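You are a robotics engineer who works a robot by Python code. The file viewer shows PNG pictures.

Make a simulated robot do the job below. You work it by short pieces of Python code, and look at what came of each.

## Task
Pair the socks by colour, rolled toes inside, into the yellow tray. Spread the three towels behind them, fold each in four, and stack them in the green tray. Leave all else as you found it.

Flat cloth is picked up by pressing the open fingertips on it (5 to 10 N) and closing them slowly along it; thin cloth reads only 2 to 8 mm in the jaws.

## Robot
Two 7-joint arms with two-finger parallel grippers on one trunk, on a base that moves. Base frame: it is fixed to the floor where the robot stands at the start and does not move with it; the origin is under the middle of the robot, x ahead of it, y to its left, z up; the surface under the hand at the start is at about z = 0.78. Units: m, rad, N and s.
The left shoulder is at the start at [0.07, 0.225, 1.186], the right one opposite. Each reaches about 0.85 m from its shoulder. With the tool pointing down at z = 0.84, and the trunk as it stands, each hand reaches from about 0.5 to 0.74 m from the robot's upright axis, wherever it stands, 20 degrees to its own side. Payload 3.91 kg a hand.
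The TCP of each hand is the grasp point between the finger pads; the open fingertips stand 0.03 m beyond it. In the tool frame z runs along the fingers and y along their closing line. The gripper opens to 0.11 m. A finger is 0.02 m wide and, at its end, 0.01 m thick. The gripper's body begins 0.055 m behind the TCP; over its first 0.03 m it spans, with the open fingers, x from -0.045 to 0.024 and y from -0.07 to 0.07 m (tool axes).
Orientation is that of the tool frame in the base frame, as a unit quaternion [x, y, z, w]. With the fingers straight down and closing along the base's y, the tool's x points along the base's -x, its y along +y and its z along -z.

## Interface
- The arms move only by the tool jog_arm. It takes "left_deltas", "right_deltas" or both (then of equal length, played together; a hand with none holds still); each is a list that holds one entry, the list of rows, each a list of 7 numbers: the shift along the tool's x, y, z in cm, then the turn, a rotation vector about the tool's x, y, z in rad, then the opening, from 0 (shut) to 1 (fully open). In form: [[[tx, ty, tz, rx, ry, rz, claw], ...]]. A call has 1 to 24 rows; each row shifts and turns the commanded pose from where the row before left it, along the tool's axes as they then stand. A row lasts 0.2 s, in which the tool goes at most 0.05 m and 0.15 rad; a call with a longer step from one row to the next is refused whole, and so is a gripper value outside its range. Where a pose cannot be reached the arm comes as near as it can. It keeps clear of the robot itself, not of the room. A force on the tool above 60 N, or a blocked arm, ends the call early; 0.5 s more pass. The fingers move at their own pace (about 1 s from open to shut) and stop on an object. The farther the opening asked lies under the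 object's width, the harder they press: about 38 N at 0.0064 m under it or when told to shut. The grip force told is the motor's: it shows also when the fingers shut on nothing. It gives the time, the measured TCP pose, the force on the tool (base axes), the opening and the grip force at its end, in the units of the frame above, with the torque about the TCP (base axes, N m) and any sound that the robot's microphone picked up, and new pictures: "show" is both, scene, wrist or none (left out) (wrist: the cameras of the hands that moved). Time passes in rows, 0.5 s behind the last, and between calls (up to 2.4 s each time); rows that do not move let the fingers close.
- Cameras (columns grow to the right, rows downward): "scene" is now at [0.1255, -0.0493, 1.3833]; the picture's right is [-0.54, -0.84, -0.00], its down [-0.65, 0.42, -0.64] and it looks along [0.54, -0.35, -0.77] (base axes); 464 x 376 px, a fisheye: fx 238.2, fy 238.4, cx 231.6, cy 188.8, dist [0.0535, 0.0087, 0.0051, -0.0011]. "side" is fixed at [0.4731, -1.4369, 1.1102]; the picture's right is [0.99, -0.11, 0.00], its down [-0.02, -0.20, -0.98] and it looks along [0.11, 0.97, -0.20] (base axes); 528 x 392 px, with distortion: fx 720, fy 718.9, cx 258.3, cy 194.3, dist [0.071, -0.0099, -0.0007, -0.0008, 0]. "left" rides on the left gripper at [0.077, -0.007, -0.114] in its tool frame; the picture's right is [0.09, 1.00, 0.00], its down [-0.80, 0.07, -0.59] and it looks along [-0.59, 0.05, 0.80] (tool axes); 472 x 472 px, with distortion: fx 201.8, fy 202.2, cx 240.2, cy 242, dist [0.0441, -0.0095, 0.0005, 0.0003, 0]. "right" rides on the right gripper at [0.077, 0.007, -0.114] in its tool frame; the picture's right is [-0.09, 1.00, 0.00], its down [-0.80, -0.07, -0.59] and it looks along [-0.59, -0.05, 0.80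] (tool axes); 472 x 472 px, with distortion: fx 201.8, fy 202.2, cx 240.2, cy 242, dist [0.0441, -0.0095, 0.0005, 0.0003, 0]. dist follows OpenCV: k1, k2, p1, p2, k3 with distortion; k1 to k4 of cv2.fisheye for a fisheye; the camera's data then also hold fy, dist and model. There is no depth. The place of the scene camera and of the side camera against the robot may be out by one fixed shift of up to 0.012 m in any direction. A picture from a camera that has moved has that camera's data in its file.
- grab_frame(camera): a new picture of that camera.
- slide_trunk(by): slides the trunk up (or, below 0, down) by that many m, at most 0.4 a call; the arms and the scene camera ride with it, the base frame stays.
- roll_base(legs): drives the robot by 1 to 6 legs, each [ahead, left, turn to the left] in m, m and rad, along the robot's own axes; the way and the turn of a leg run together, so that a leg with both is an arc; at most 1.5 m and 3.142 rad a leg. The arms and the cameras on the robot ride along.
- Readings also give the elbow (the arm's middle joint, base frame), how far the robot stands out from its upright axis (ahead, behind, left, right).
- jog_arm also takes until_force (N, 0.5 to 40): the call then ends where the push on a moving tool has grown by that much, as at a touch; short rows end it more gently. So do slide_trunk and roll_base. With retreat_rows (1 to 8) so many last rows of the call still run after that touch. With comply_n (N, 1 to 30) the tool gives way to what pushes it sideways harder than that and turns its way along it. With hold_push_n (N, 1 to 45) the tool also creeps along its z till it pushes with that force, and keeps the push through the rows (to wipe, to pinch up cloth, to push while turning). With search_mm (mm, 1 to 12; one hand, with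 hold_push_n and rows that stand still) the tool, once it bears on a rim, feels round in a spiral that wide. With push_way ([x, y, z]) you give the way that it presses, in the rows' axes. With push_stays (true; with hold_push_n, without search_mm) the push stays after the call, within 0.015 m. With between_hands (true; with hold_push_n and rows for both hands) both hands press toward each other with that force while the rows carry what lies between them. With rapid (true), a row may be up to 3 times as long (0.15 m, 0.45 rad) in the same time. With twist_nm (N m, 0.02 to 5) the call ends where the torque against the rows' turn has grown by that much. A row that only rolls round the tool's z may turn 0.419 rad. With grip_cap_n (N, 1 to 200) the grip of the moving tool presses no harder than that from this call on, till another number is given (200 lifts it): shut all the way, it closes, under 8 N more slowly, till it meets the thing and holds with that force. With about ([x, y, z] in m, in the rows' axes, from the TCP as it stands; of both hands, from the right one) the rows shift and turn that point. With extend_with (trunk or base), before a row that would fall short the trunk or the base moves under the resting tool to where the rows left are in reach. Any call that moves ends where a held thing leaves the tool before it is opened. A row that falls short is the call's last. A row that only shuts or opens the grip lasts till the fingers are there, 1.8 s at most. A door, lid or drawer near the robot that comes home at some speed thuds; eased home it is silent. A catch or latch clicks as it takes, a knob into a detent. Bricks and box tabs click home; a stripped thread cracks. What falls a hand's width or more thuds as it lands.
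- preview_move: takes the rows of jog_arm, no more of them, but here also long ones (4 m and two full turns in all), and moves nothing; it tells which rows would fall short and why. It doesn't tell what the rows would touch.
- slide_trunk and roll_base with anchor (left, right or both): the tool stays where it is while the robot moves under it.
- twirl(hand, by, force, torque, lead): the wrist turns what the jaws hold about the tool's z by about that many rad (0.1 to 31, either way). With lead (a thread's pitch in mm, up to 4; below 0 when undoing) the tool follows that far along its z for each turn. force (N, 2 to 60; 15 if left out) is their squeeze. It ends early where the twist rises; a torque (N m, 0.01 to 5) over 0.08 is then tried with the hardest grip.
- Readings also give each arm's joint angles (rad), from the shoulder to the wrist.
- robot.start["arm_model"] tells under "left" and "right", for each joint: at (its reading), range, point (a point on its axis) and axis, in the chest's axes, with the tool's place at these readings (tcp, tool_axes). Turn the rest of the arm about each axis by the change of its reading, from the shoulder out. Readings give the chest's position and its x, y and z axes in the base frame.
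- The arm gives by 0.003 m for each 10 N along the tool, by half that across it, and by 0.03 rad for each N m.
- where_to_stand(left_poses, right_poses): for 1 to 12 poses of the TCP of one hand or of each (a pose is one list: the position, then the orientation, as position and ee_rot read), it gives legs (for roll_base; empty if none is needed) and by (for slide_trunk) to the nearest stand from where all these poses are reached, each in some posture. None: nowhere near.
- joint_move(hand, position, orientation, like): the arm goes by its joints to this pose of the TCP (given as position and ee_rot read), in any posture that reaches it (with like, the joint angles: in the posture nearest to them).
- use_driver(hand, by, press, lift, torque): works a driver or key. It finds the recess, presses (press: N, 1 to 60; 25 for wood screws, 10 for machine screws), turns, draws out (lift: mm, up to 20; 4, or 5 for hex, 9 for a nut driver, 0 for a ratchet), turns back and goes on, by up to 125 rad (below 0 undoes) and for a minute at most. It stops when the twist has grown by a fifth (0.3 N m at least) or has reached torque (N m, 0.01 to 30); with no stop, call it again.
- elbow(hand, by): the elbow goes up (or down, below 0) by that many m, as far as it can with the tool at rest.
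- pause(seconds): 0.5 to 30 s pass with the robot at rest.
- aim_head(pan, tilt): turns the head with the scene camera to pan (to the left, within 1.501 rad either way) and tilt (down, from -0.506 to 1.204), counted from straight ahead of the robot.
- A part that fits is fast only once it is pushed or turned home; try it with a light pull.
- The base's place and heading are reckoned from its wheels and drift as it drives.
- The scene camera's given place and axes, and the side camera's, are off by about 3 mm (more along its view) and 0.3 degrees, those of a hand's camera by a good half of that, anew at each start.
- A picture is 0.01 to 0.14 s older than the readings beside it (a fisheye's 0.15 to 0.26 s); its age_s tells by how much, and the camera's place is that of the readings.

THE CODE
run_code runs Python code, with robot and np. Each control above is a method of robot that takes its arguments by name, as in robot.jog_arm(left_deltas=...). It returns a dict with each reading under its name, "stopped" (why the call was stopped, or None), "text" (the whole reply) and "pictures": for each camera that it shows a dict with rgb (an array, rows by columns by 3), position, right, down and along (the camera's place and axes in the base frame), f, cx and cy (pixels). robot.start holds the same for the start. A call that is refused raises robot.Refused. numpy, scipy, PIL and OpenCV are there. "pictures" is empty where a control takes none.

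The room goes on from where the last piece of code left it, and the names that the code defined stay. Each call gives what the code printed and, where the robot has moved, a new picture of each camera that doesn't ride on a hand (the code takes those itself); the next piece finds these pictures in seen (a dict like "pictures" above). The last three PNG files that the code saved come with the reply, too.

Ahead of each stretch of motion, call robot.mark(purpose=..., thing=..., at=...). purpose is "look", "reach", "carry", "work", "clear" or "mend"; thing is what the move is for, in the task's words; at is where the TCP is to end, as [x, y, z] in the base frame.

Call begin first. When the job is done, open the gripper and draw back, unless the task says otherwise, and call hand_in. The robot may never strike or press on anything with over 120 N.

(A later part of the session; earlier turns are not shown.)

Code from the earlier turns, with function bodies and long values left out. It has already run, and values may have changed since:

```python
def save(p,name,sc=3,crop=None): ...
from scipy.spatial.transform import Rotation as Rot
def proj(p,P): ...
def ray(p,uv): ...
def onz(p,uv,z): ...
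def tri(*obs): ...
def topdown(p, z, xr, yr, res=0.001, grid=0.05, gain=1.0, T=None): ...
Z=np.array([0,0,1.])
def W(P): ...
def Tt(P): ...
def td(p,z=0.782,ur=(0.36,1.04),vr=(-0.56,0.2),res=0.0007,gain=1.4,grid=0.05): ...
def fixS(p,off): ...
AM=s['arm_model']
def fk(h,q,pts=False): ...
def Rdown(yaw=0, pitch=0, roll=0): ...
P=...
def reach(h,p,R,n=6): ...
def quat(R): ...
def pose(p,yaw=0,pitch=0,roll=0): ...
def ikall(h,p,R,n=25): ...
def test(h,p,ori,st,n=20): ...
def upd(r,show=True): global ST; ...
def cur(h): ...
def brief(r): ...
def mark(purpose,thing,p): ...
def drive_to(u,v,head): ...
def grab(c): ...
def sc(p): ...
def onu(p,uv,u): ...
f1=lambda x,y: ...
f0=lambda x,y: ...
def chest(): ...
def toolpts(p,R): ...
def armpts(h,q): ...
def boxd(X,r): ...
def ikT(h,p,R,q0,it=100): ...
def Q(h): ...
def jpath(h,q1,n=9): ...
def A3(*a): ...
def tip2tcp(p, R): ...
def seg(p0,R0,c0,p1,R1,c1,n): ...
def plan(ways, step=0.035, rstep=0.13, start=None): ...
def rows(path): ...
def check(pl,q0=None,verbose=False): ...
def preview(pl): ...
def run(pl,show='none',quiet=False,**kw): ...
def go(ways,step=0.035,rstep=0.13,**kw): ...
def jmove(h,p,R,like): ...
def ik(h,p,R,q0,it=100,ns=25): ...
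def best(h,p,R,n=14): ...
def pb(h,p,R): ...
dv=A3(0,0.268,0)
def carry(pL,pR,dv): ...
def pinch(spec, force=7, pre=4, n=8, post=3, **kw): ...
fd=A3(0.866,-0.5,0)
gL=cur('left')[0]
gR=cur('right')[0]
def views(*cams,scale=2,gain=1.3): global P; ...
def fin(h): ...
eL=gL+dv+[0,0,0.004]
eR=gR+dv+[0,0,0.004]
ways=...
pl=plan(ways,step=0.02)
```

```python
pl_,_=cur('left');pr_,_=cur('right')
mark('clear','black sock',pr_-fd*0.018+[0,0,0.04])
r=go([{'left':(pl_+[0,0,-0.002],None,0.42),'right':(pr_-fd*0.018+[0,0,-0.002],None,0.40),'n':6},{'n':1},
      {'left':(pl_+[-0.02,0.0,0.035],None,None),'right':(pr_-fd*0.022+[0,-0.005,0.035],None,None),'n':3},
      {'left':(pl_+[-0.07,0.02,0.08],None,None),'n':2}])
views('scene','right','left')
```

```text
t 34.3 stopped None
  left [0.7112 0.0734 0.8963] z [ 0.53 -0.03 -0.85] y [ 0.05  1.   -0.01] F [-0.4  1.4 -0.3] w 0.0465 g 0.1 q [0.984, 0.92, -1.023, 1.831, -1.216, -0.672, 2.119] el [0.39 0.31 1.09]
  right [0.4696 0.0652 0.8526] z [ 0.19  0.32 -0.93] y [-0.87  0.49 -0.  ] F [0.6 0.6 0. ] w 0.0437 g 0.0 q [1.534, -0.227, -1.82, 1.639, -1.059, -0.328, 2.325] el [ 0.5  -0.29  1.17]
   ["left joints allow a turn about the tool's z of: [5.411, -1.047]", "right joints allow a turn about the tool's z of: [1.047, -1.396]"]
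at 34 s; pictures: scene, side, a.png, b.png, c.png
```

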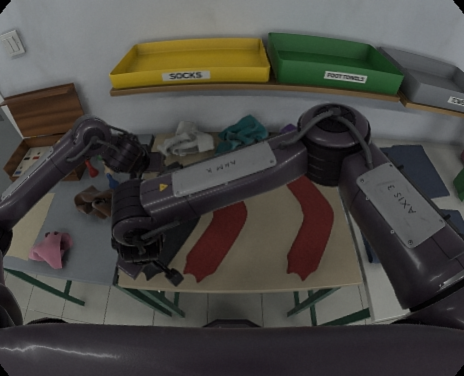

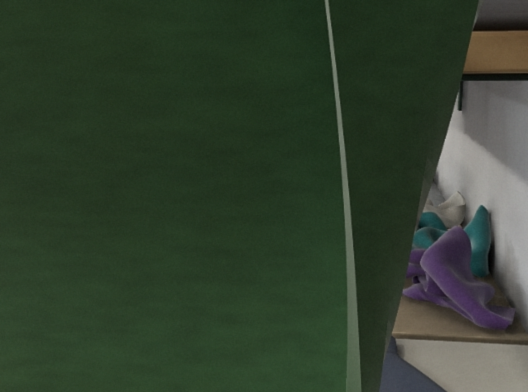

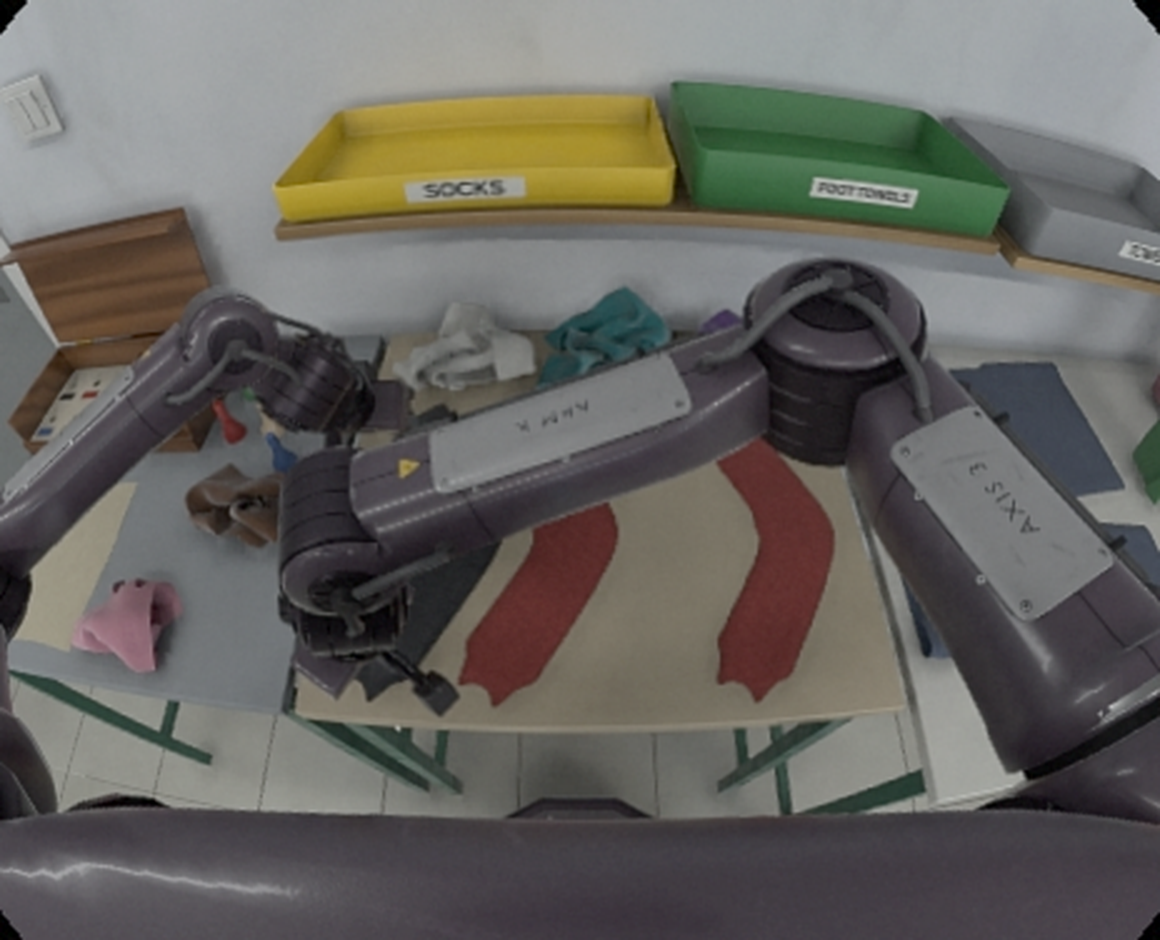

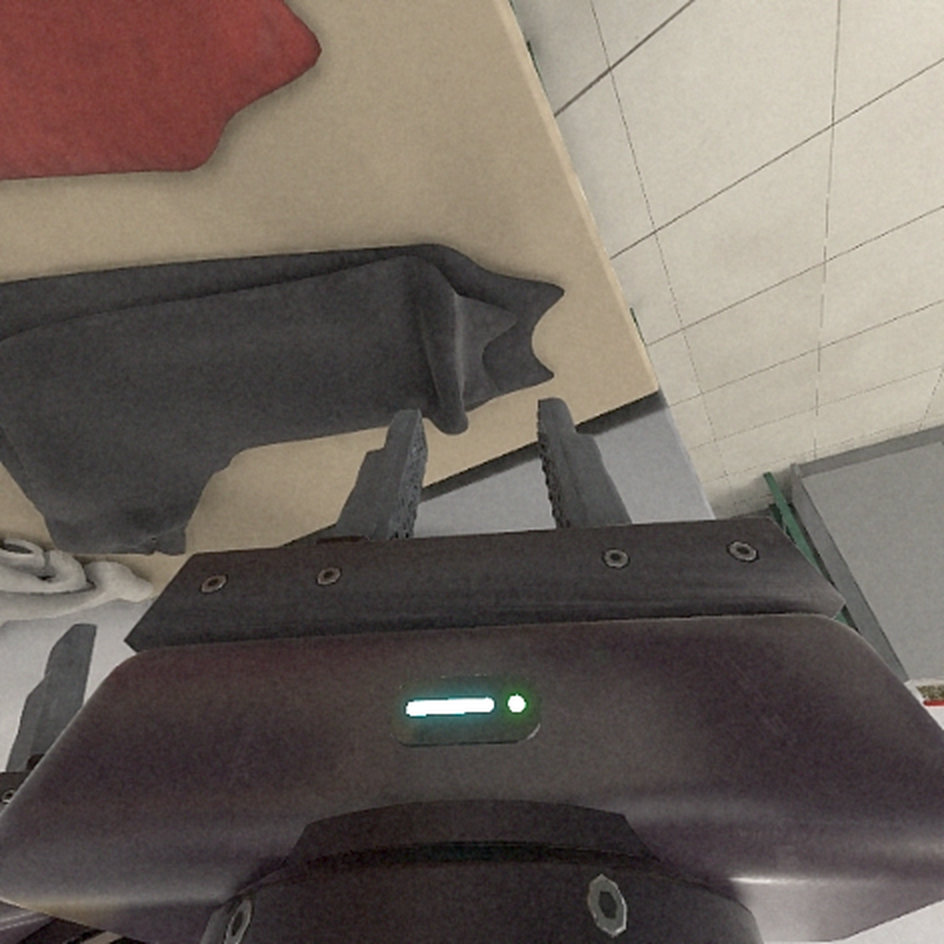

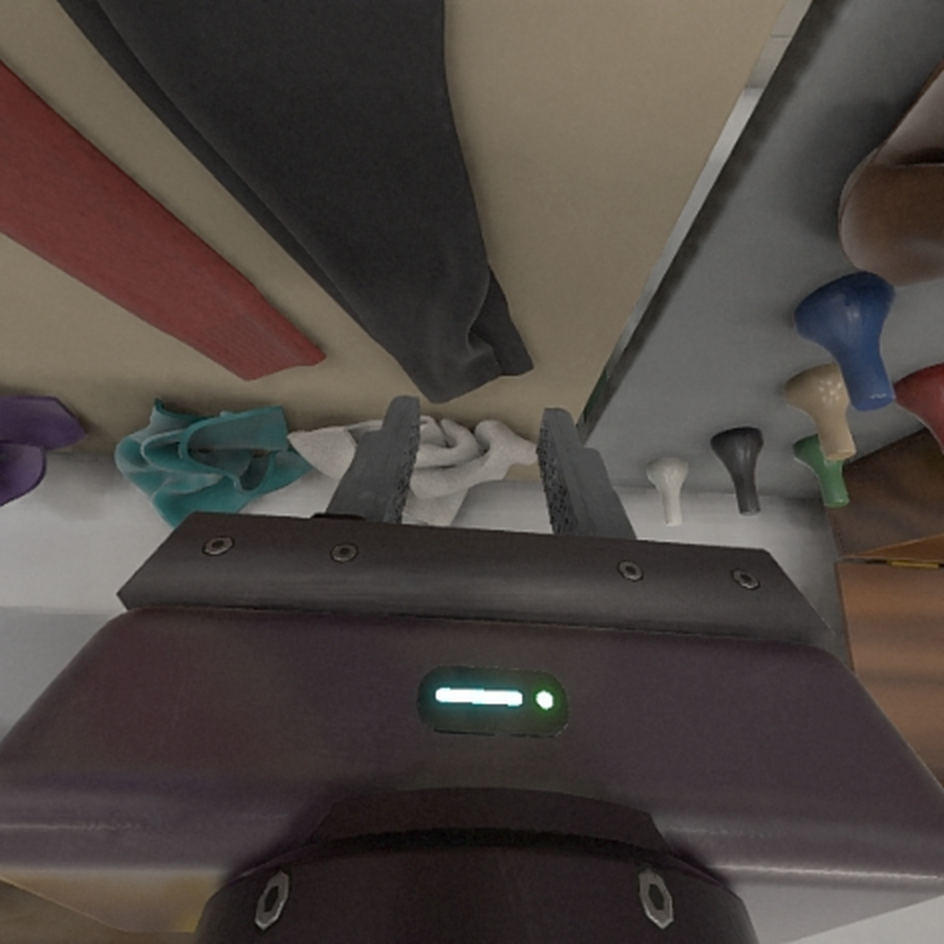

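```python
def Rflip(dirdeg,tilt,side,lean=0):
    # closing line along dirdeg; tilt>0: handle swung forward (along dir); side=+1: yaw=dir+90 (camera on the right), -1: yaw=dir-90
    d=np.radians(dirdeg);ax=A3(-np.sin(d),np.cos(d),0)
    return Rot.from_rotvec(ax*np.radians(tilt)).as_matrix()@Rdown(dirdeg+90*side,lean)
def feas(h,p,R,base=(0.145,-0.15,0.0),dz=0,n=8):
    Rc=Rot.from_euler('z',base[2],degrees=True).as_matrix();c=A3(base[0]+0.004,base[1]-0.002,1.186+dz)
    o=ikall(h,Rc.T@(np.array(p)-c),Rc.T@R,n);return round(o[0][0],2) if o else -1
import time;t0=time.time()
for h,side,lean in (('left',-1,0),('left',-1,20),('right',1,0),('right',1,20)):
    print(h,side,lean)
    for nm,p,d in (('toe',[0.465,0.075,0.81],-30),('midfoot',[0.55,0.03,0.81],-30),('heel',[0.63,-0.0,0.81],0),('leg',[0.70,0.01,0.81],25)):
        print('  ',nm,[float(feas(h,p,Rflip(d,t,side,lean),n=5)) for t in(-35,-15,0,30,55)])
print(time.time()-t0)
```

```text
left -1 0
   toe [0.11, 0.16, 0.27, -1.0, -1.0]
   midfoot [0.31, 0.41, -1.0, 0.19, -1.0]
   heel [0.53, 0.39, 0.33, 0.04, -1.0]
   leg [0.58, 0.31, 0.35, -1.0, -1.0]
left -1 20
   toe [0.27, 0.3, 0.36, 0.24, 0.04]
   midfoot [0.43, 0.51, 0.41, -1.0, -1.0]
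   heel [0.5, 0.56, 0.48, 0.34, -1.0]
   leg [0.7, 0.62, 0.2, 0.43, 0.08]
right 1 0
   toe [-1.0, -1.0, -1.0, -1.0, 0.07]
   midfoot [0.11, -1.0, -1.0, 0.06, 0.06]
   heel [0.34, 0.11, -1.0, -1.0, -1.0]
   leg [0.37, 0.06, -1.0, -1.0, -1.0]
right 1 20
   toe [0.17, 0.24, 0.03, 0.36, 0.42]
   midfoot [0.03, 0.29, 0.27, 0.44, 0.41]
   heel [0.56, 0.24, 0.35, 0.04, -1.0]
   leg [0.3, 0.24, -1.0, -1.0, -1.0]
5.306837558746338
at 34 s; pictures: none, as the robot has not moved
```

```python
def trace(h,poses,base=(0.145,-0.15,0.0),dz=0,n=10,verbose=False):
    Rc=Rot.from_euler('z',base[2],degrees=True).as_matrix();c=A3(base[0]+0.004,base[1]-0.002,1.186+dz);rg=np.array(AM[h]['range'])
    o=ikall(h,Rc.T@(np.array(poses[0][0])-c),Rc.T@poses[0][1],n);bestr=None;seen_=[]
    for m,q in o:
        if any(np.abs(q-x).max()<0.4 for x in seen_): continue
        seen_.append(q);ms=[];qs=[]
        for p,R in poses:
            q,e=ik(h,Rc.T@(np.array(p)-c),Rc.T@R,q,40,ns=10)
            ms.append(float(np.minimum(q-rg[:,0],rg[:,1]-q).min()) if e<2e-3 else -float(e)*10);qs.append(q)
        sc_=min(ms)
        if bestr is None or sc_>bestr[0]: bestr=(sc_,ms,qs)
    if bestr is None: return None
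    if verbose:
        for q in bestr[2]: print('     ',q.round(2),(c+Rc@fk(h,q,True)[2][3]).round(2))
    return np.round(bestr[1],2)
def stroke(p0,d,L,side,lean,t0=-25,t1=55,n=7):
    dd=A3(np.cos(np.radians(d)),np.sin(np.radians(d)),0);o=[]
    for k in np.linspace(0,1,n):
        R=Rflip(d,t0+(t1-t0)*k,side,lean);tip=A3(*p0,0.785)+dd*L*k+Z*(0.04*np.sin(np.pi*k)+0.02*k);o.append((tip-0.03*R[:,2],R))
    return o
for dz in (0,0.08):
  for h,side,lean in (('left',-1,15),('left',-1,30),('right',1,15),('right',1,30)):
    print(dz,h,lean)
    for nm,p,d,L in (('toe',[0.475,0.07],-30,0.06),('mid',[0.54,0.035],-30,0.1),('heel',[0.58,0.01],0,0.12),('leg',[0.60,-0.02],25,0.14)):
        print('   ',nm,trace(h,stroke(p,d,L,side,lean),dz=dz))
```

```text
0 left 15
    toe [ 0.12  0.03 -0.25 -0.38 -0.34 -0.1  -0.33]
    mid [ 0.38  0.29  0.17  0.2   0.14 -0.36 -0.94]
    heel [ 0.39  0.14  0.16  0.19  0.17 -0.62 -0.7 ]
    leg [ 0.43  0.38  0.39  0.4   0.36 -0.19 -0.37]
0 left 30
    toe [ 0.41  0.38  0.14  0.17  0.22  0.06 -0.4 ]
    mid [ 0.48  0.21  0.17  0.21  0.13 -0.39 -0.5 ]
    heel [ 0.44  0.43  0.25  0.17  0.22 -0.31 -0.34]
    leg [ 0.37  0.49  0.51  0.46  0.47  0.28 -0.15]
0 right 15
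    toe [ 0.19  0.19  0.1  -0.05 -0.35 -0.77 -1.23]
    mid [ 0.16  0.19  0.08 -0.09 -0.48 -0.93 -1.39]
    heel [ 0.37  0.11 -0.22 -0.59 -1.07 -1.66 -1.94]
    leg [ 0.6   0.44  0.17 -0.31 -0.79 -1.33 -1.98]
0 right 30
    toe [ 0.22  0.33  0.23 -0.08  0.16  0.31  0.47]
    mid [0.41 0.43 0.12 0.15 0.25 0.38 0.51]
    heel [ 0.68  0.46  0.41  0.38  0.11 -0.27 -0.84]
    leg [ 0.22  0.13  0.12  0.03 -0.47 -1.13 -1.65]
0.08 left 15
    toe [ 0.12  0.03 -0.21 -0.31 -0.24  0.03 -0.35]
    mid [ 0.04 -0.17 -0.29 -0.22  0.05 -0.42 -0.72]
    heel [ 0.57  0.17  0.13  0.17  0.14 -0.37 -0.81]
    leg [ 0.58  0.28  0.14  0.08 -0.05  0.09 -0.65]
0.08 left 30
    toe [ 0.61  0.6   0.38  0.31  0.28  0.07 -0.46]
    mid [ 0.76  0.55  0.41  0.36  0.11 -0.61 -0.72]
    heel [ 0.65  0.54  0.34  0.23  0.24 -0.08 -0.68]
    leg [ 0.57  0.65  0.44  0.36  0.3   0.22 -0.48]
0.08 right 15
    toe [ 0.19  0.24  0.14 -0.17 -0.5  -0.82 -1.27]
    mid [ 0.27  0.26  0.11  0.03 -0.06  0.07 -0.09]
    heel [ 0.48  0.35  0.19 -0.04 -0.35 -0.97 -1.39]
    leg [ 0.27  0.1   0.04 -0.55 -0.99 -1.47 -1.99]
0.08 right 30
    toe [0.3  0.44 0.42 0.4  0.35 0.43 0.49]
    mid [0.39 0.52 0.54 0.46 0.51 0.54 0.35]
    heel [ 0.65  0.56  0.39  0.25  0.04 -0.53 -1.15]
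    leg [ 0.7   0.49  0.21 -0.16 -0.68 -1.38 -1.91]
at 34 s; pictures: none, as the robot has not moved
```

```python
for base,dz in (((0.145,-0.15,0),0),((0.145,-0.15,0),0.05),((0.145,-0.03,0),0)):
  for h,side,lean in (('right',1,28),('left',-1,25)):
    print(base,dz,h,lean)
    for nm,p,d,L in (('toe',[0.49,0.06],-30,0.05),('mid',[0.52,0.045],-30,0.1),('heel',[0.58,0.01],-10,0.12),('leg',[0.60,-0.02],25,0.12),('legb',[0.52,-0.02],25,0.12)):
        print('   ',nm,trace(h,stroke(p,d,L,side,lean,-12,45),base=base,dz=dz))
def tdg(p,z,ur,vr,res=0.0005,gam=0.6,grid=0.02):
    q=dict(p);q['rgb']=np.clip(255*(p['rgb']/255.)**gam,0,255).astype(np.uint8)
    return td(q,z,ur,vr,res,1.0,grid)
tdg(P['right'],0.784,(0.40,0.86),(-0.1,0.16)).save('a.png')
tdg(P['left'],0.784,(0.40,0.86),(-0.1,0.16)).save('b.png')
```

```text
(0.145, -0.15, 0) 0 right 28
    toe [0.24 0.36 0.45 0.54 0.6  0.63 0.63]
    mid [ 0.32  0.23  0.03 -0.19 -0.3  -0.59 -0.94]
    heel [ 0.42  0.32  0.35  0.43  0.33  0.15 -0.32]
    leg [ 0.48  0.46  0.25  0.03 -0.36 -0.94 -1.32]
    legb [ 0.47  0.46  0.44  0.23  0.03 -0.32 -0.68]
(0.145, -0.15, 0) 0 left 25
    toe [ 0.45  0.3   0.25  0.29  0.25  0.16 -0.09]
    mid [ 0.53  0.37  0.34  0.32  0.22 -0.06 -0.47]
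    heel [ 0.58  0.44  0.4   0.38  0.19 -0.39 -0.28]
    leg [0.47 0.5  0.45 0.45 0.46 0.38 0.1 ]
    legb [0.24 0.33 0.38 0.39 0.42 0.45 0.38]
(0.145, -0.15, 0) 0.05 right 28
    toe [0.31 0.41 0.46 0.52 0.58 0.6  0.57]
    mid [0.45 0.38 0.28 0.1  0.12 0.2  0.28]
    heel [ 0.58  0.52  0.49  0.43  0.26  0.06 -0.47]
    leg [ 0.6   0.43  0.18 -0.09 -0.48 -1.08 -1.48]
    legb [ 0.65  0.56  0.4   0.18 -0.09 -0.45 -0.84]
(0.145, -0.15, 0) 0.05 left 25
    toe [ 0.37  0.19  0.15  0.18  0.25  0.19 -0.11]
    mid [ 0.08  0.04  0.03  0.04  0.05 -0.28 -0.65]
    heel [ 0.62  0.55  0.44  0.4   0.18 -0.45 -0.48]
    leg [0.57 0.61 0.51 0.47 0.48 0.36 0.09]
    legb [0.35 0.42 0.5  0.45 0.45 0.47 0.36]
(0.145, -0.03, 0) 0 right 28
    toe [ 0.47  0.33  0.08  0.08  0.04 -0.26 -0.58]
    mid [0.44 0.48 0.52 0.56 0.59 0.61 0.63]
    heel [0.61 0.62 0.55 0.53 0.54 0.38 0.11]
    leg [ 0.08  0.03 -0.27 -0.48 -0.03 -0.29 -0.73]
    legb [ 0.57  0.52  0.49  0.48  0.33 -0.12 -0.28]
(0.145, -0.03, 0) 0 left 25
    toe [ 0.42  0.36  0.38  0.4   0.38  0.25 -0.05]
    mid [ 0.52  0.44  0.43  0.42  0.3  -0.08 -0.6 ]
    heel [ 0.4   0.35  0.38  0.43  0.27 -0.25 -0.5 ]
    leg [0.44 0.43 0.47 0.5  0.52 0.55 0.26]
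    legb [0.36 0.41 0.5  0.51 0.52 0.53 0.56]
at 34 s; pictures: a.png, b.png
```

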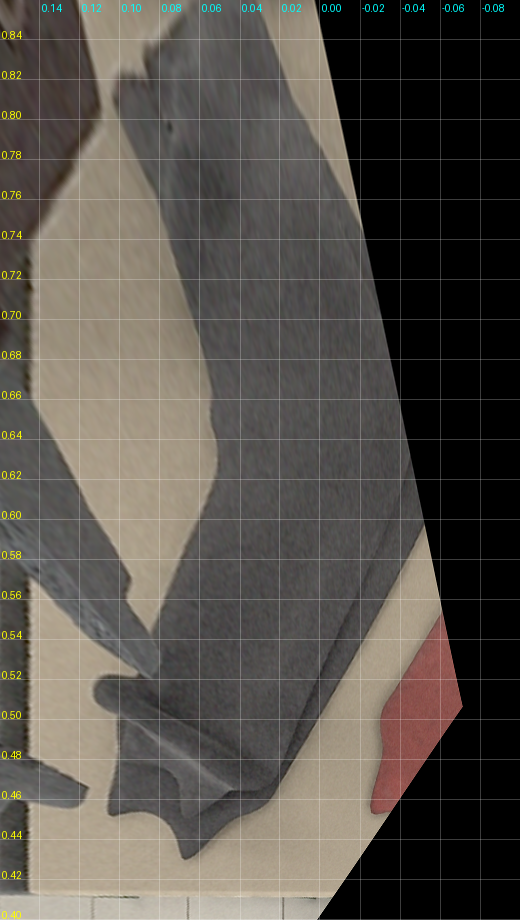

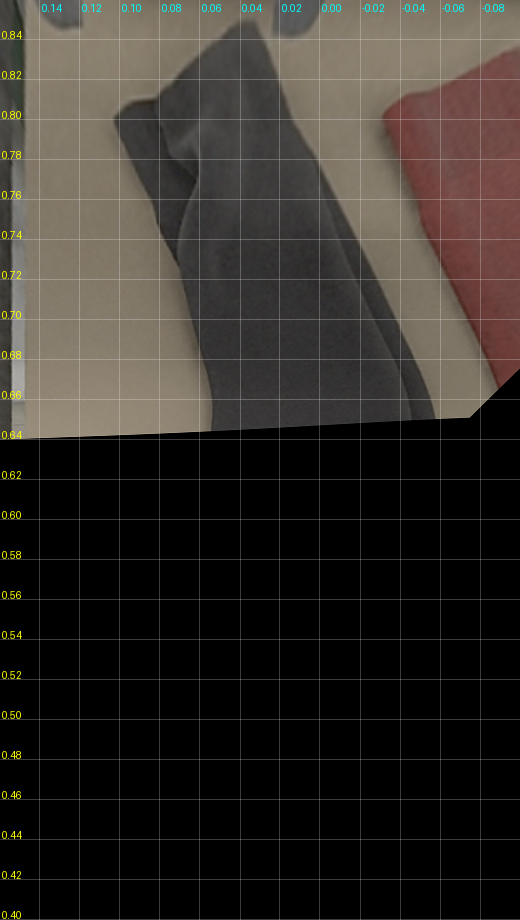

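```python
T0=A3(0.441,0.089,0.784)
def lowpt(R,w):
    # offset from the TCP to the lowest fingertip corner's height, and the mid point of the tips' lower edge
    C=np.array([[x,y,0.03] for x in(-0.01,0.01) for y in(-w/2-0.01,-w/2,w/2,w/2+0.01)])@R.T
    return C[:,2].min()
def tcp_at(xy,z,R,w):
    # TCP so that the tips' lower edge is centred over xy and the lowest corner is at z
    sx=-np.sign(R[2,0])*0.01*min(1,abs(R[2,0])/0.15);off=0.03*R[:,2]+sx*R[:,0]
    return A3(xy[0]-off[0],xy[1]-off[1],z-lowpt(R,w))
R1_=Rflip(-30,-3,1,27)
g=tcp_at(T0+fd*0.039,0.785,R1_,0.042)
def flipways(h,p0,R0,d,side,lean,L,H,t0,t1,zend,d1=None,lat=0,n=6):
    # fingertip goes from its place along an arc, length L along d, height H, ending with the tip centre at zend
    tip0=p0+0.03*R0[:,2];d1=d if d1 is None else d1;dm=np.radians((d+d1)/2);dd=A3(np.cos(dm),np.sin(dm),0);ll=A3(-dd[1],dd[0],0);o=[]
    for k in np.linspace(0,1,n+1)[1:]:
        R=Rflip(d+(d1-d)*k,t0+(t1-t0)*k,side,lean);f=(1-np.cos(np.pi*k))/2
        tip=tip0+(dd*L+ll*lat)*f+Z*(H*np.sin(np.pi*k)+(zend-tip0[2])*f)
        o.append({h:(tip-0.03*R[:,2],R,None)})
    return o
ways=[{'right':(g+[0,0,0.002],R1_,0.38),'n':4}]
pl=plan(ways+[{'right':(g+fd*0.017,None,0)}]+flipways('right',g+fd*0.017,R1_,-30,1,27,0.065,0.03,-3,48,0.808))
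check(pl)
if 'every row' in preview(pl):
    mark('reach','black socks, toes',g)
    go(ways,quiet=True)
    mark('work','black socks, toes',g+fd*0.017)
    r=pinch({'right':fd*0.017},force=8)
views('right','left')
```

```text
right 17 rows ikerr 0.0 margin (0.23, 2) qend [ 1.19  0.21 -1.65  1.29 -0.77  0.46  1.84] {'table': 0.019}
preview: every row is in reach
t 38.9 stopped None
  left [0.7117 0.0728 0.896 ] z [ 0.53 -0.03 -0.85] y [ 0.05  1.   -0.01] F [-1.   1.4  0. ] w 0.0465 g 0.0 q [0.986, 0.916, -1.023, 1.827, -1.216, -0.672, 2.117] el [0.39 0.31 1.09]
  right [0.4853 0.059  0.8142] z [ 0.26  0.38 -0.89] y [-0.86  0.5  -0.04] F [-2.6  2.4  8. ] w 0.005 g 11.0 q [1.471, -0.182, -1.936, 1.644, -0.885, -0.476, 2.231] el [ 0.5  -0.3   1.15]
   ["right joints allow a turn about the tool's z of: [2.967, -1.222]"]
at 39 s; pictures: scene, side, a.png, b.png
```

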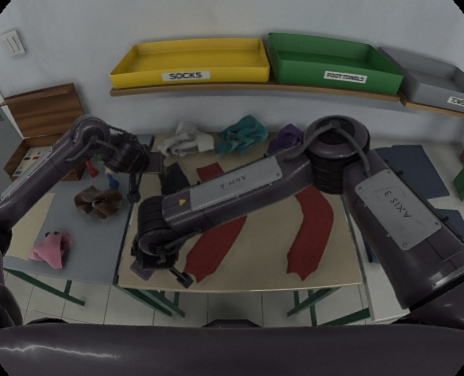

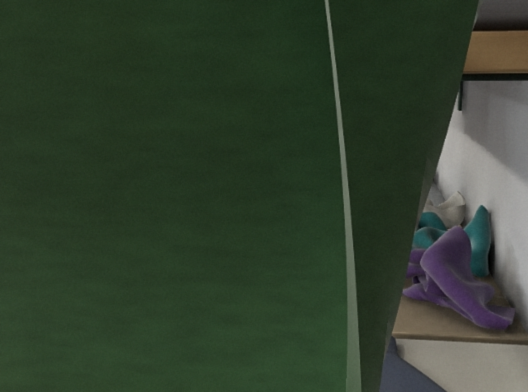

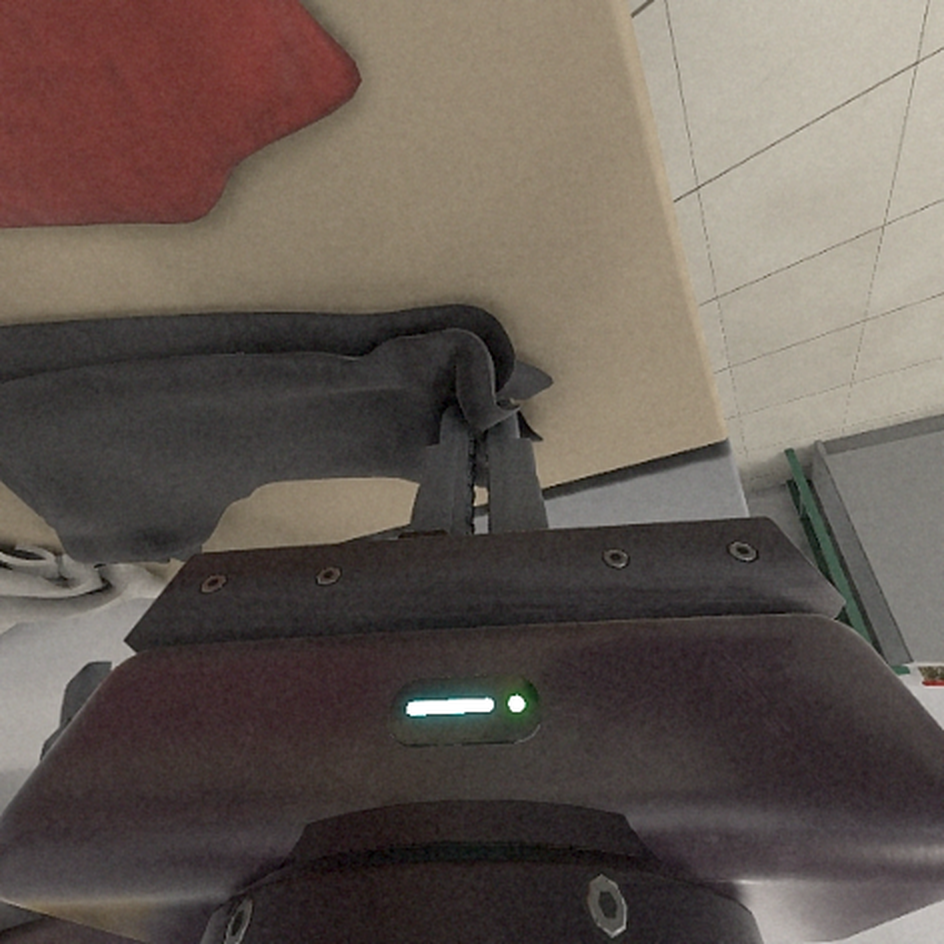

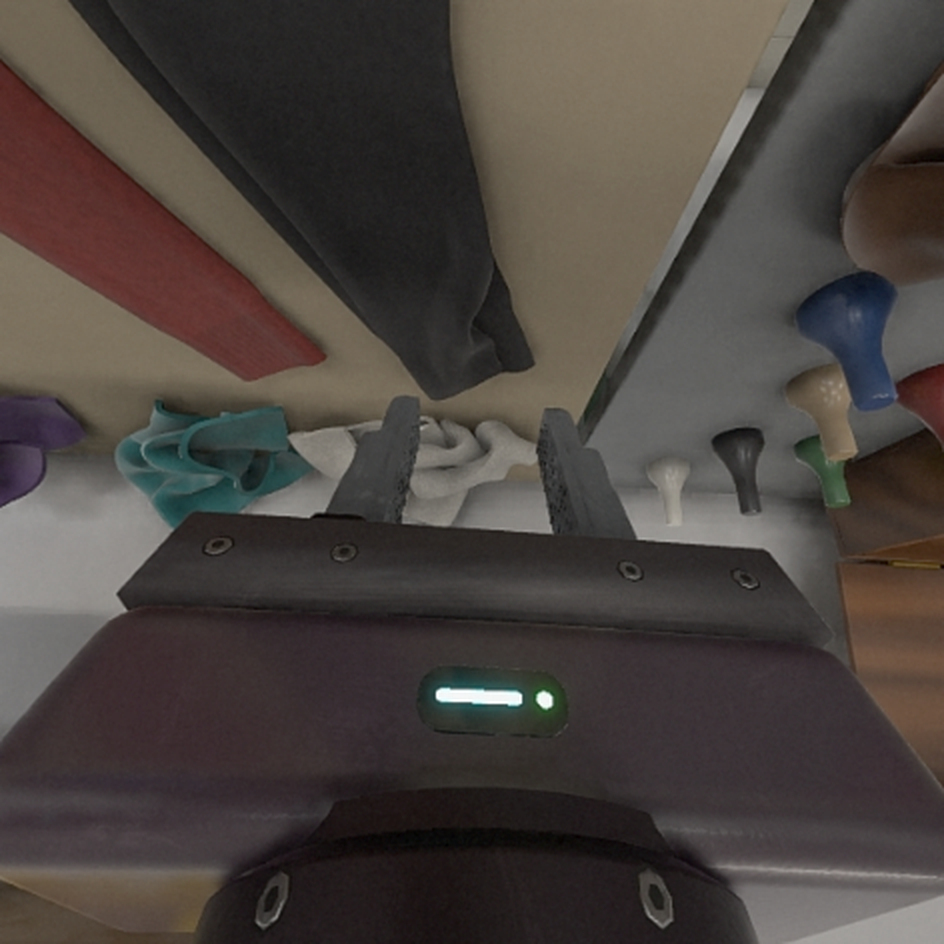

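```python
p0,_=cur('right')
ways=flipways('right',p0,R1_,-30,1,27,0.068,0.028,-3,48,0.808,n=8)
pl=plan(ways,step=0.02);check(pl)
mark('work','black socks, roll',ways[-1]['right'][0])
if 'every row' in preview(pl): r=run(pl)
views('right','left','scene')
```

```text
right 8 rows ikerr 0.0 margin (0.38, 2) qend [ 1.19  0.2  -1.65  1.28 -0.77  0.47  1.84] {'table': 0.019}
preview: every row is in reach
t 40.9 stopped None
  left [0.7122 0.0729 0.8958] z [ 0.53 -0.03 -0.85] y [ 0.05  1.   -0.01] F [-0.7  0.8  0.8] w 0.0465 g 0.0 q [0.984, 0.92, -1.023, 1.831, -1.215, -0.67, 2.117] el [0.39 0.31 1.09]
  right [0.5634 0.0129 0.824 ] z [-0.34  0.72 -0.6 ] y [-0.58  0.34  0.74] F [0.2 0.8 2. ] w 0.0043 g 8.7 q [1.264, 0.194, -1.759, 1.314, -0.661, 0.49, 1.929] el [ 0.5  -0.41  1.09]
   ["right joints allow a turn about the tool's z of: [1.571, -5.585]"]
at 41 s; pictures: scene, side, a.png, b.png, c.png
```

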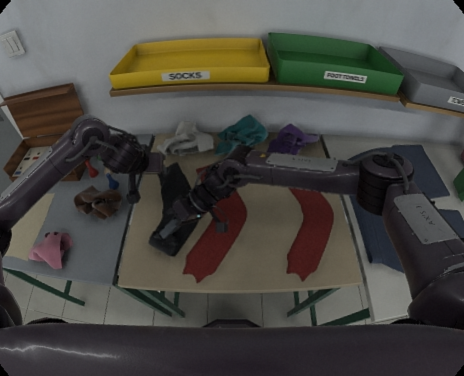

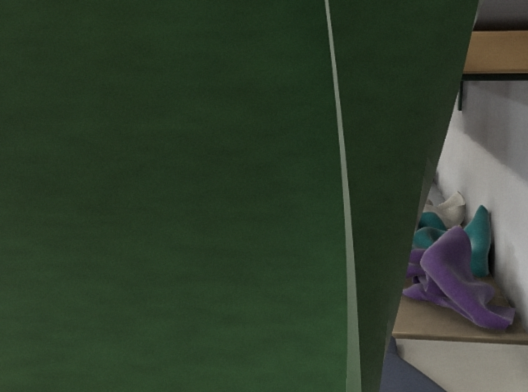

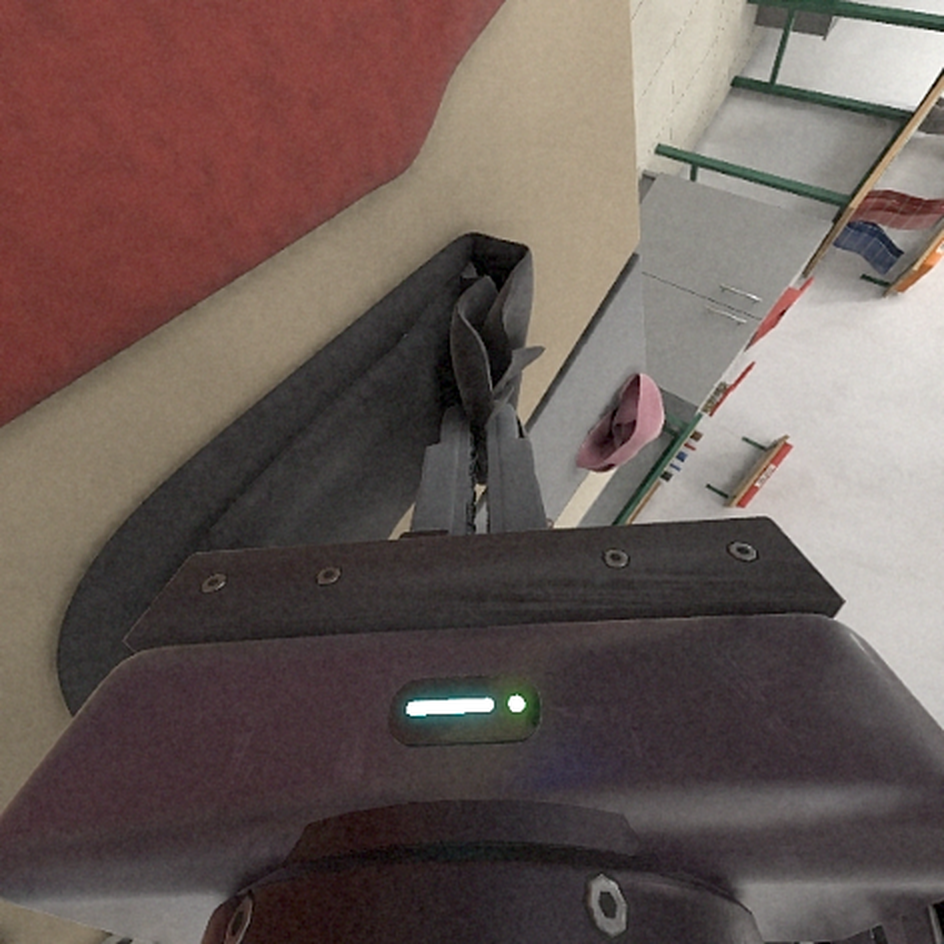

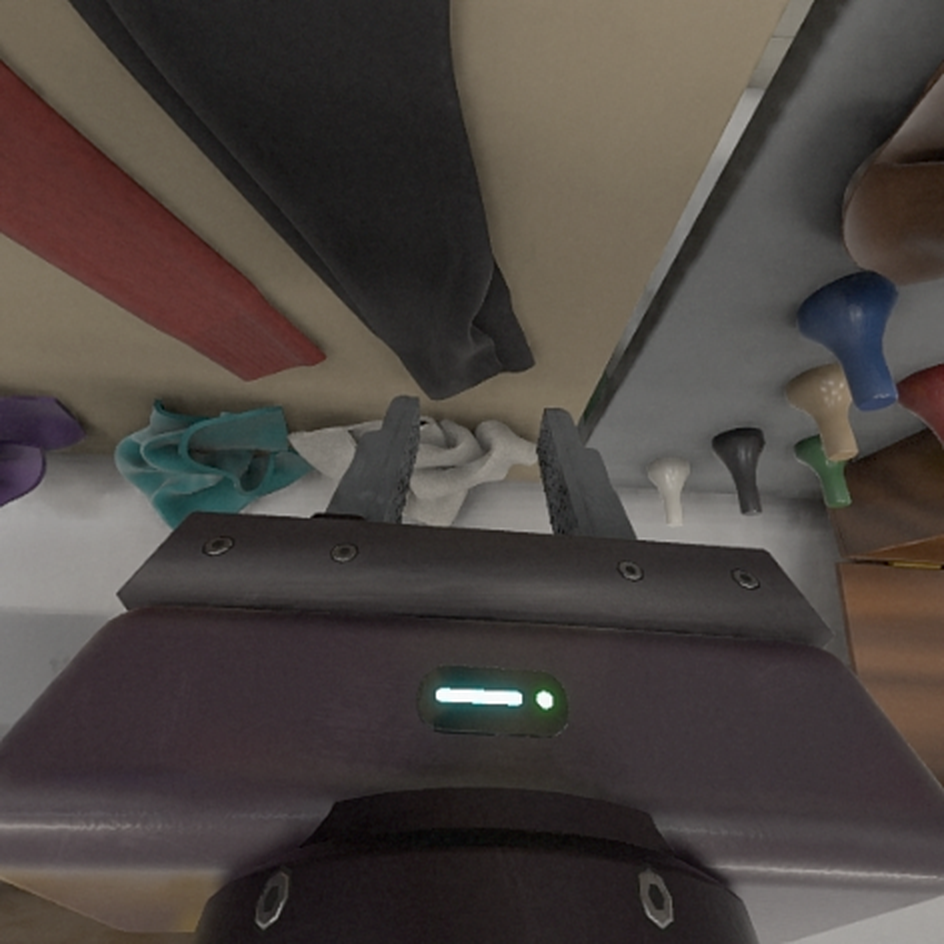

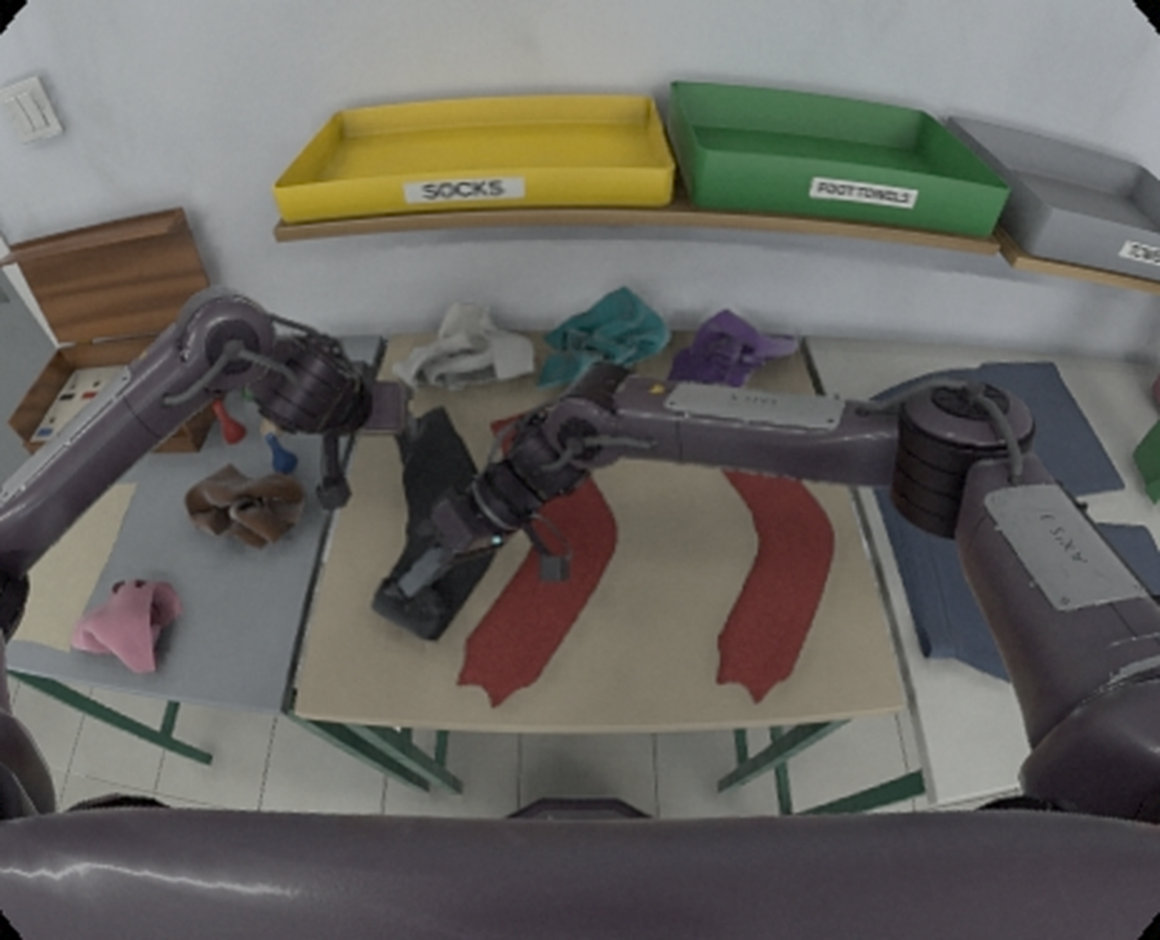

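```python
p0,R0_=cur('right')
mark('clear','black socks, roll',p0-0.04*R0_[:,2])
Rn=Rflip(-30,5,1,27)
r=go([{'right':(p0+[0,0,-0.008]+fd*0.003,None,None),'n':2},{'right':(None,None,0.16),'n':3},{'right':(p0-0.035*R0_[:,2]+[0,0,0.003],None,0.2),'n':3},
      {'right':(tcp_at(T0+fd*0.115,0.845,Rn,0.05),Rn,0.45)}])
views('right','scene')
tdg(P['right'],0.79,(0.44,0.70),(-0.1,0.14),res=0.0003).save('c.png')
```

```text
t 44.2 stopped None
  left [0.7118 0.0733 0.8959] z [ 0.53 -0.03 -0.85] y [ 0.05  1.   -0.01] F [-0.2  1.4  0.7] w 0.0465 g 0.0 q [0.986, 0.918, -1.021, 1.829, -1.22, -0.67, 2.119] el [0.39 0.31 1.09]
  right [0.5404 0.0264 0.8794] z [ 0.16  0.43 -0.89] y [-0.86  0.5   0.09] F [1.5 2.3 1.1] w 0.0496 g 0.0 q [1.599, 0.042, -1.822, 1.712, -0.881, -0.209, 2.159] el [ 0.52 -0.37  1.19]
   ["right joints allow a turn about the tool's z of: [1.222, -2.967]"]
at 44 s; pictures: scene, side, a.png, b.png, c.png
```

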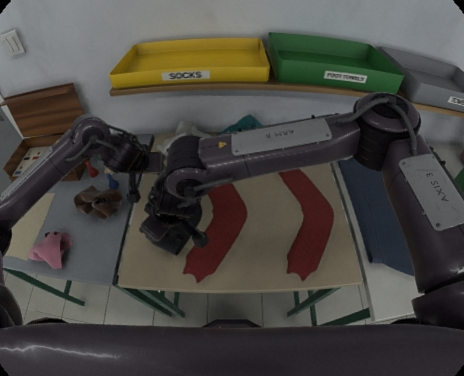

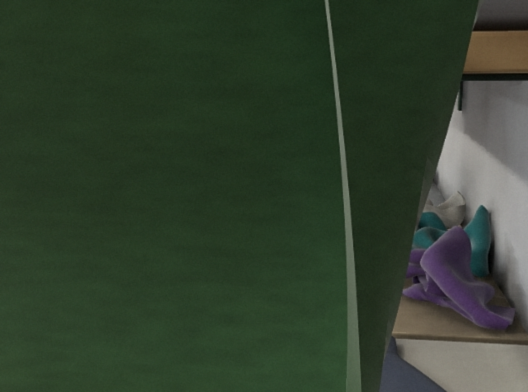

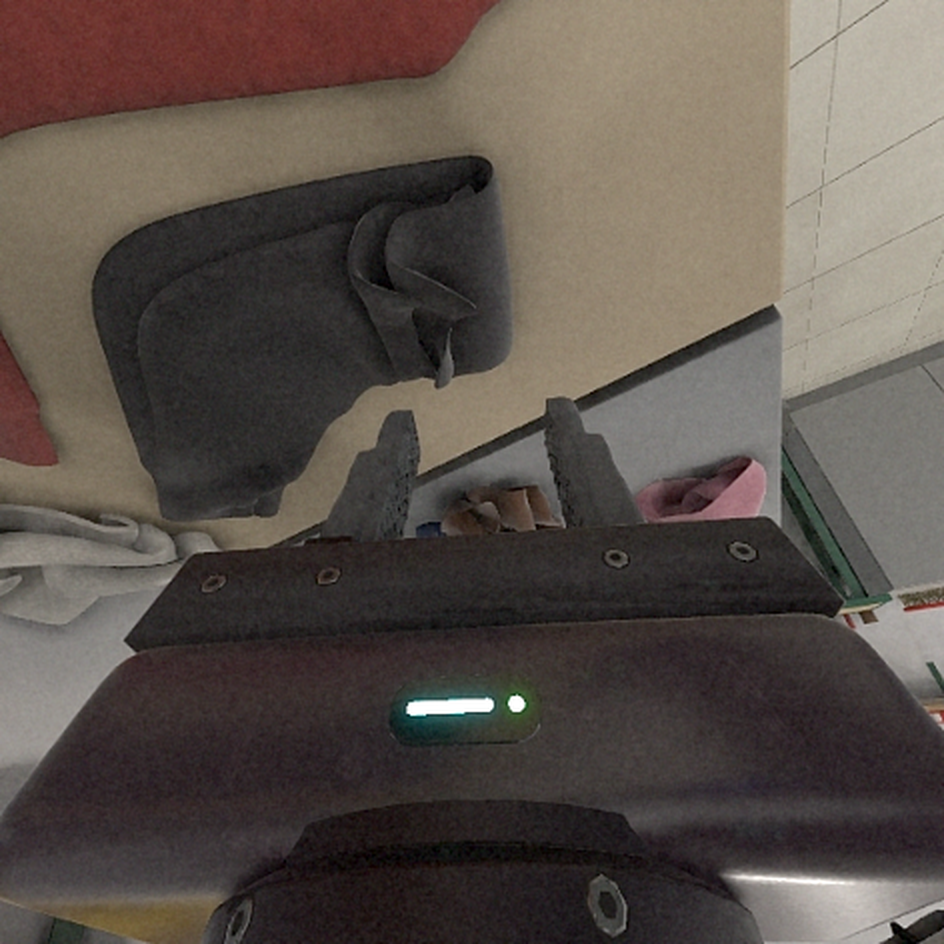

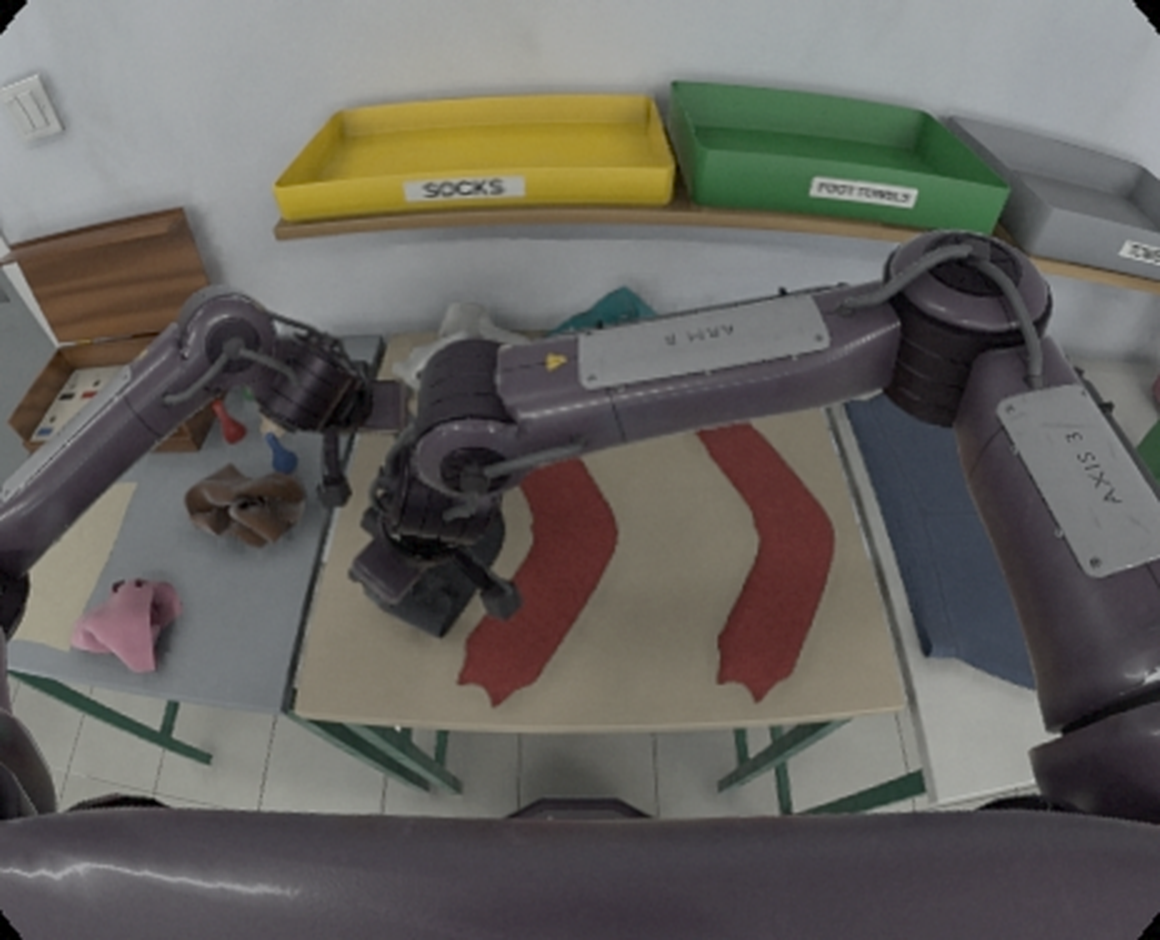

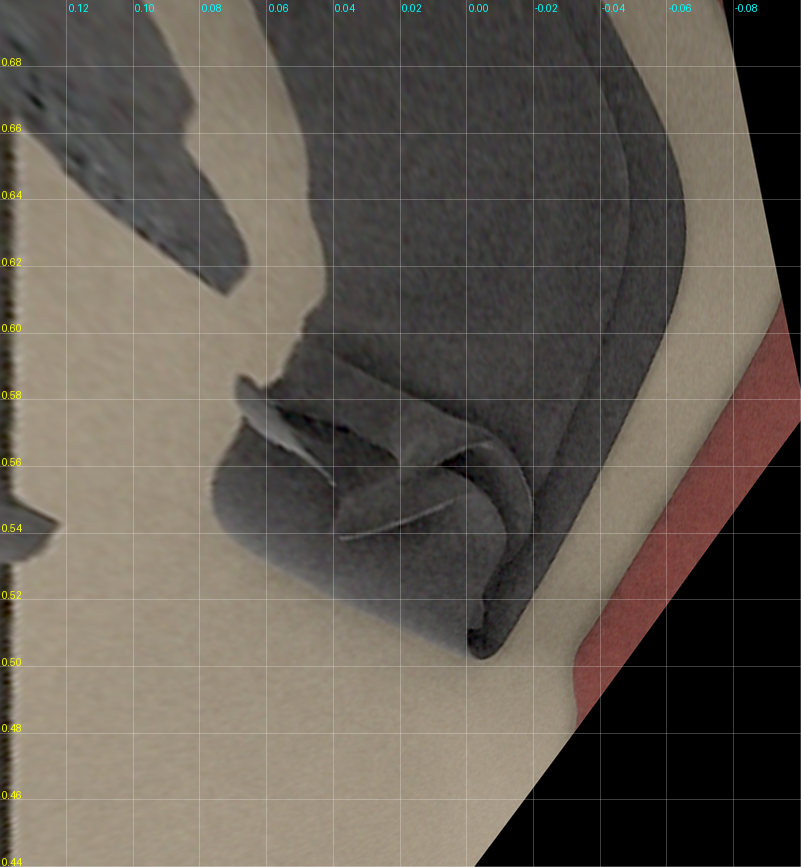

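```python
def dirv(d): return A3(np.cos(np.radians(d)),np.sin(np.radians(d)),0)
d=-28;F=A3(0.522,0.034,0)
R2_=Rflip(d,-10,1,27);w=0.034
g=tcp_at(F+dirv(d)*(0.024-w/2),0.782,R2_,w)
ways=[{'right':(g+[0,0,0.025]-dirv(d)*0.006,R2_,w/0.11),'n':3},{'right':(g+[0,0,0.004],None,None),'n':3}]
sh=dirv(d)*0.013
pl=plan(ways+[{'right':(g+sh,None,0)}]+flipways('right',g+sh,R2_,d,1,27,0.065,0.035,-10,45,0.806))
check(pl)
if 'every row' in preview(pl):
    mark('reach','black socks, roll',g)
    go(ways,quiet=True)
    mark('work','black socks, roll',g+sh)
    r=pinch({'right':sh},force=7,pre=3,n=7)
views('right')
```

```text
right 19 rows ikerr 0.0 margin (0.35, 2) qend [ 1.29  0.18 -1.74  1.14 -0.78  0.62  1.76] {'table': 0.022}
preview: every row is in reach
t 48.9 stopped None
  left [0.7116 0.0729 0.896 ] z [ 0.53 -0.03 -0.85] y [ 0.05  1.   -0.01] F [-0.9  1.1  0.3] w 0.0465 g 0.1 q [0.984, 0.918, -1.025, 1.827, -1.213, -0.672, 2.115] el [0.39 0.31 1.09]
  right [0.5326 0.0239 0.8178] z [ 0.35  0.33 -0.88] y [-0.87  0.46 -0.18] F [-2.7  2.2  6.2] w 0.0043 g 38.5 q [1.557, -0.122, -1.997, 1.669, -0.86, -0.483, 2.149] el [ 0.51 -0.32  1.18]
   ["right joints allow a turn about the tool's z of: [3.491, -1.396]"]
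at 49 s; pictures: scene, side, a.png
```

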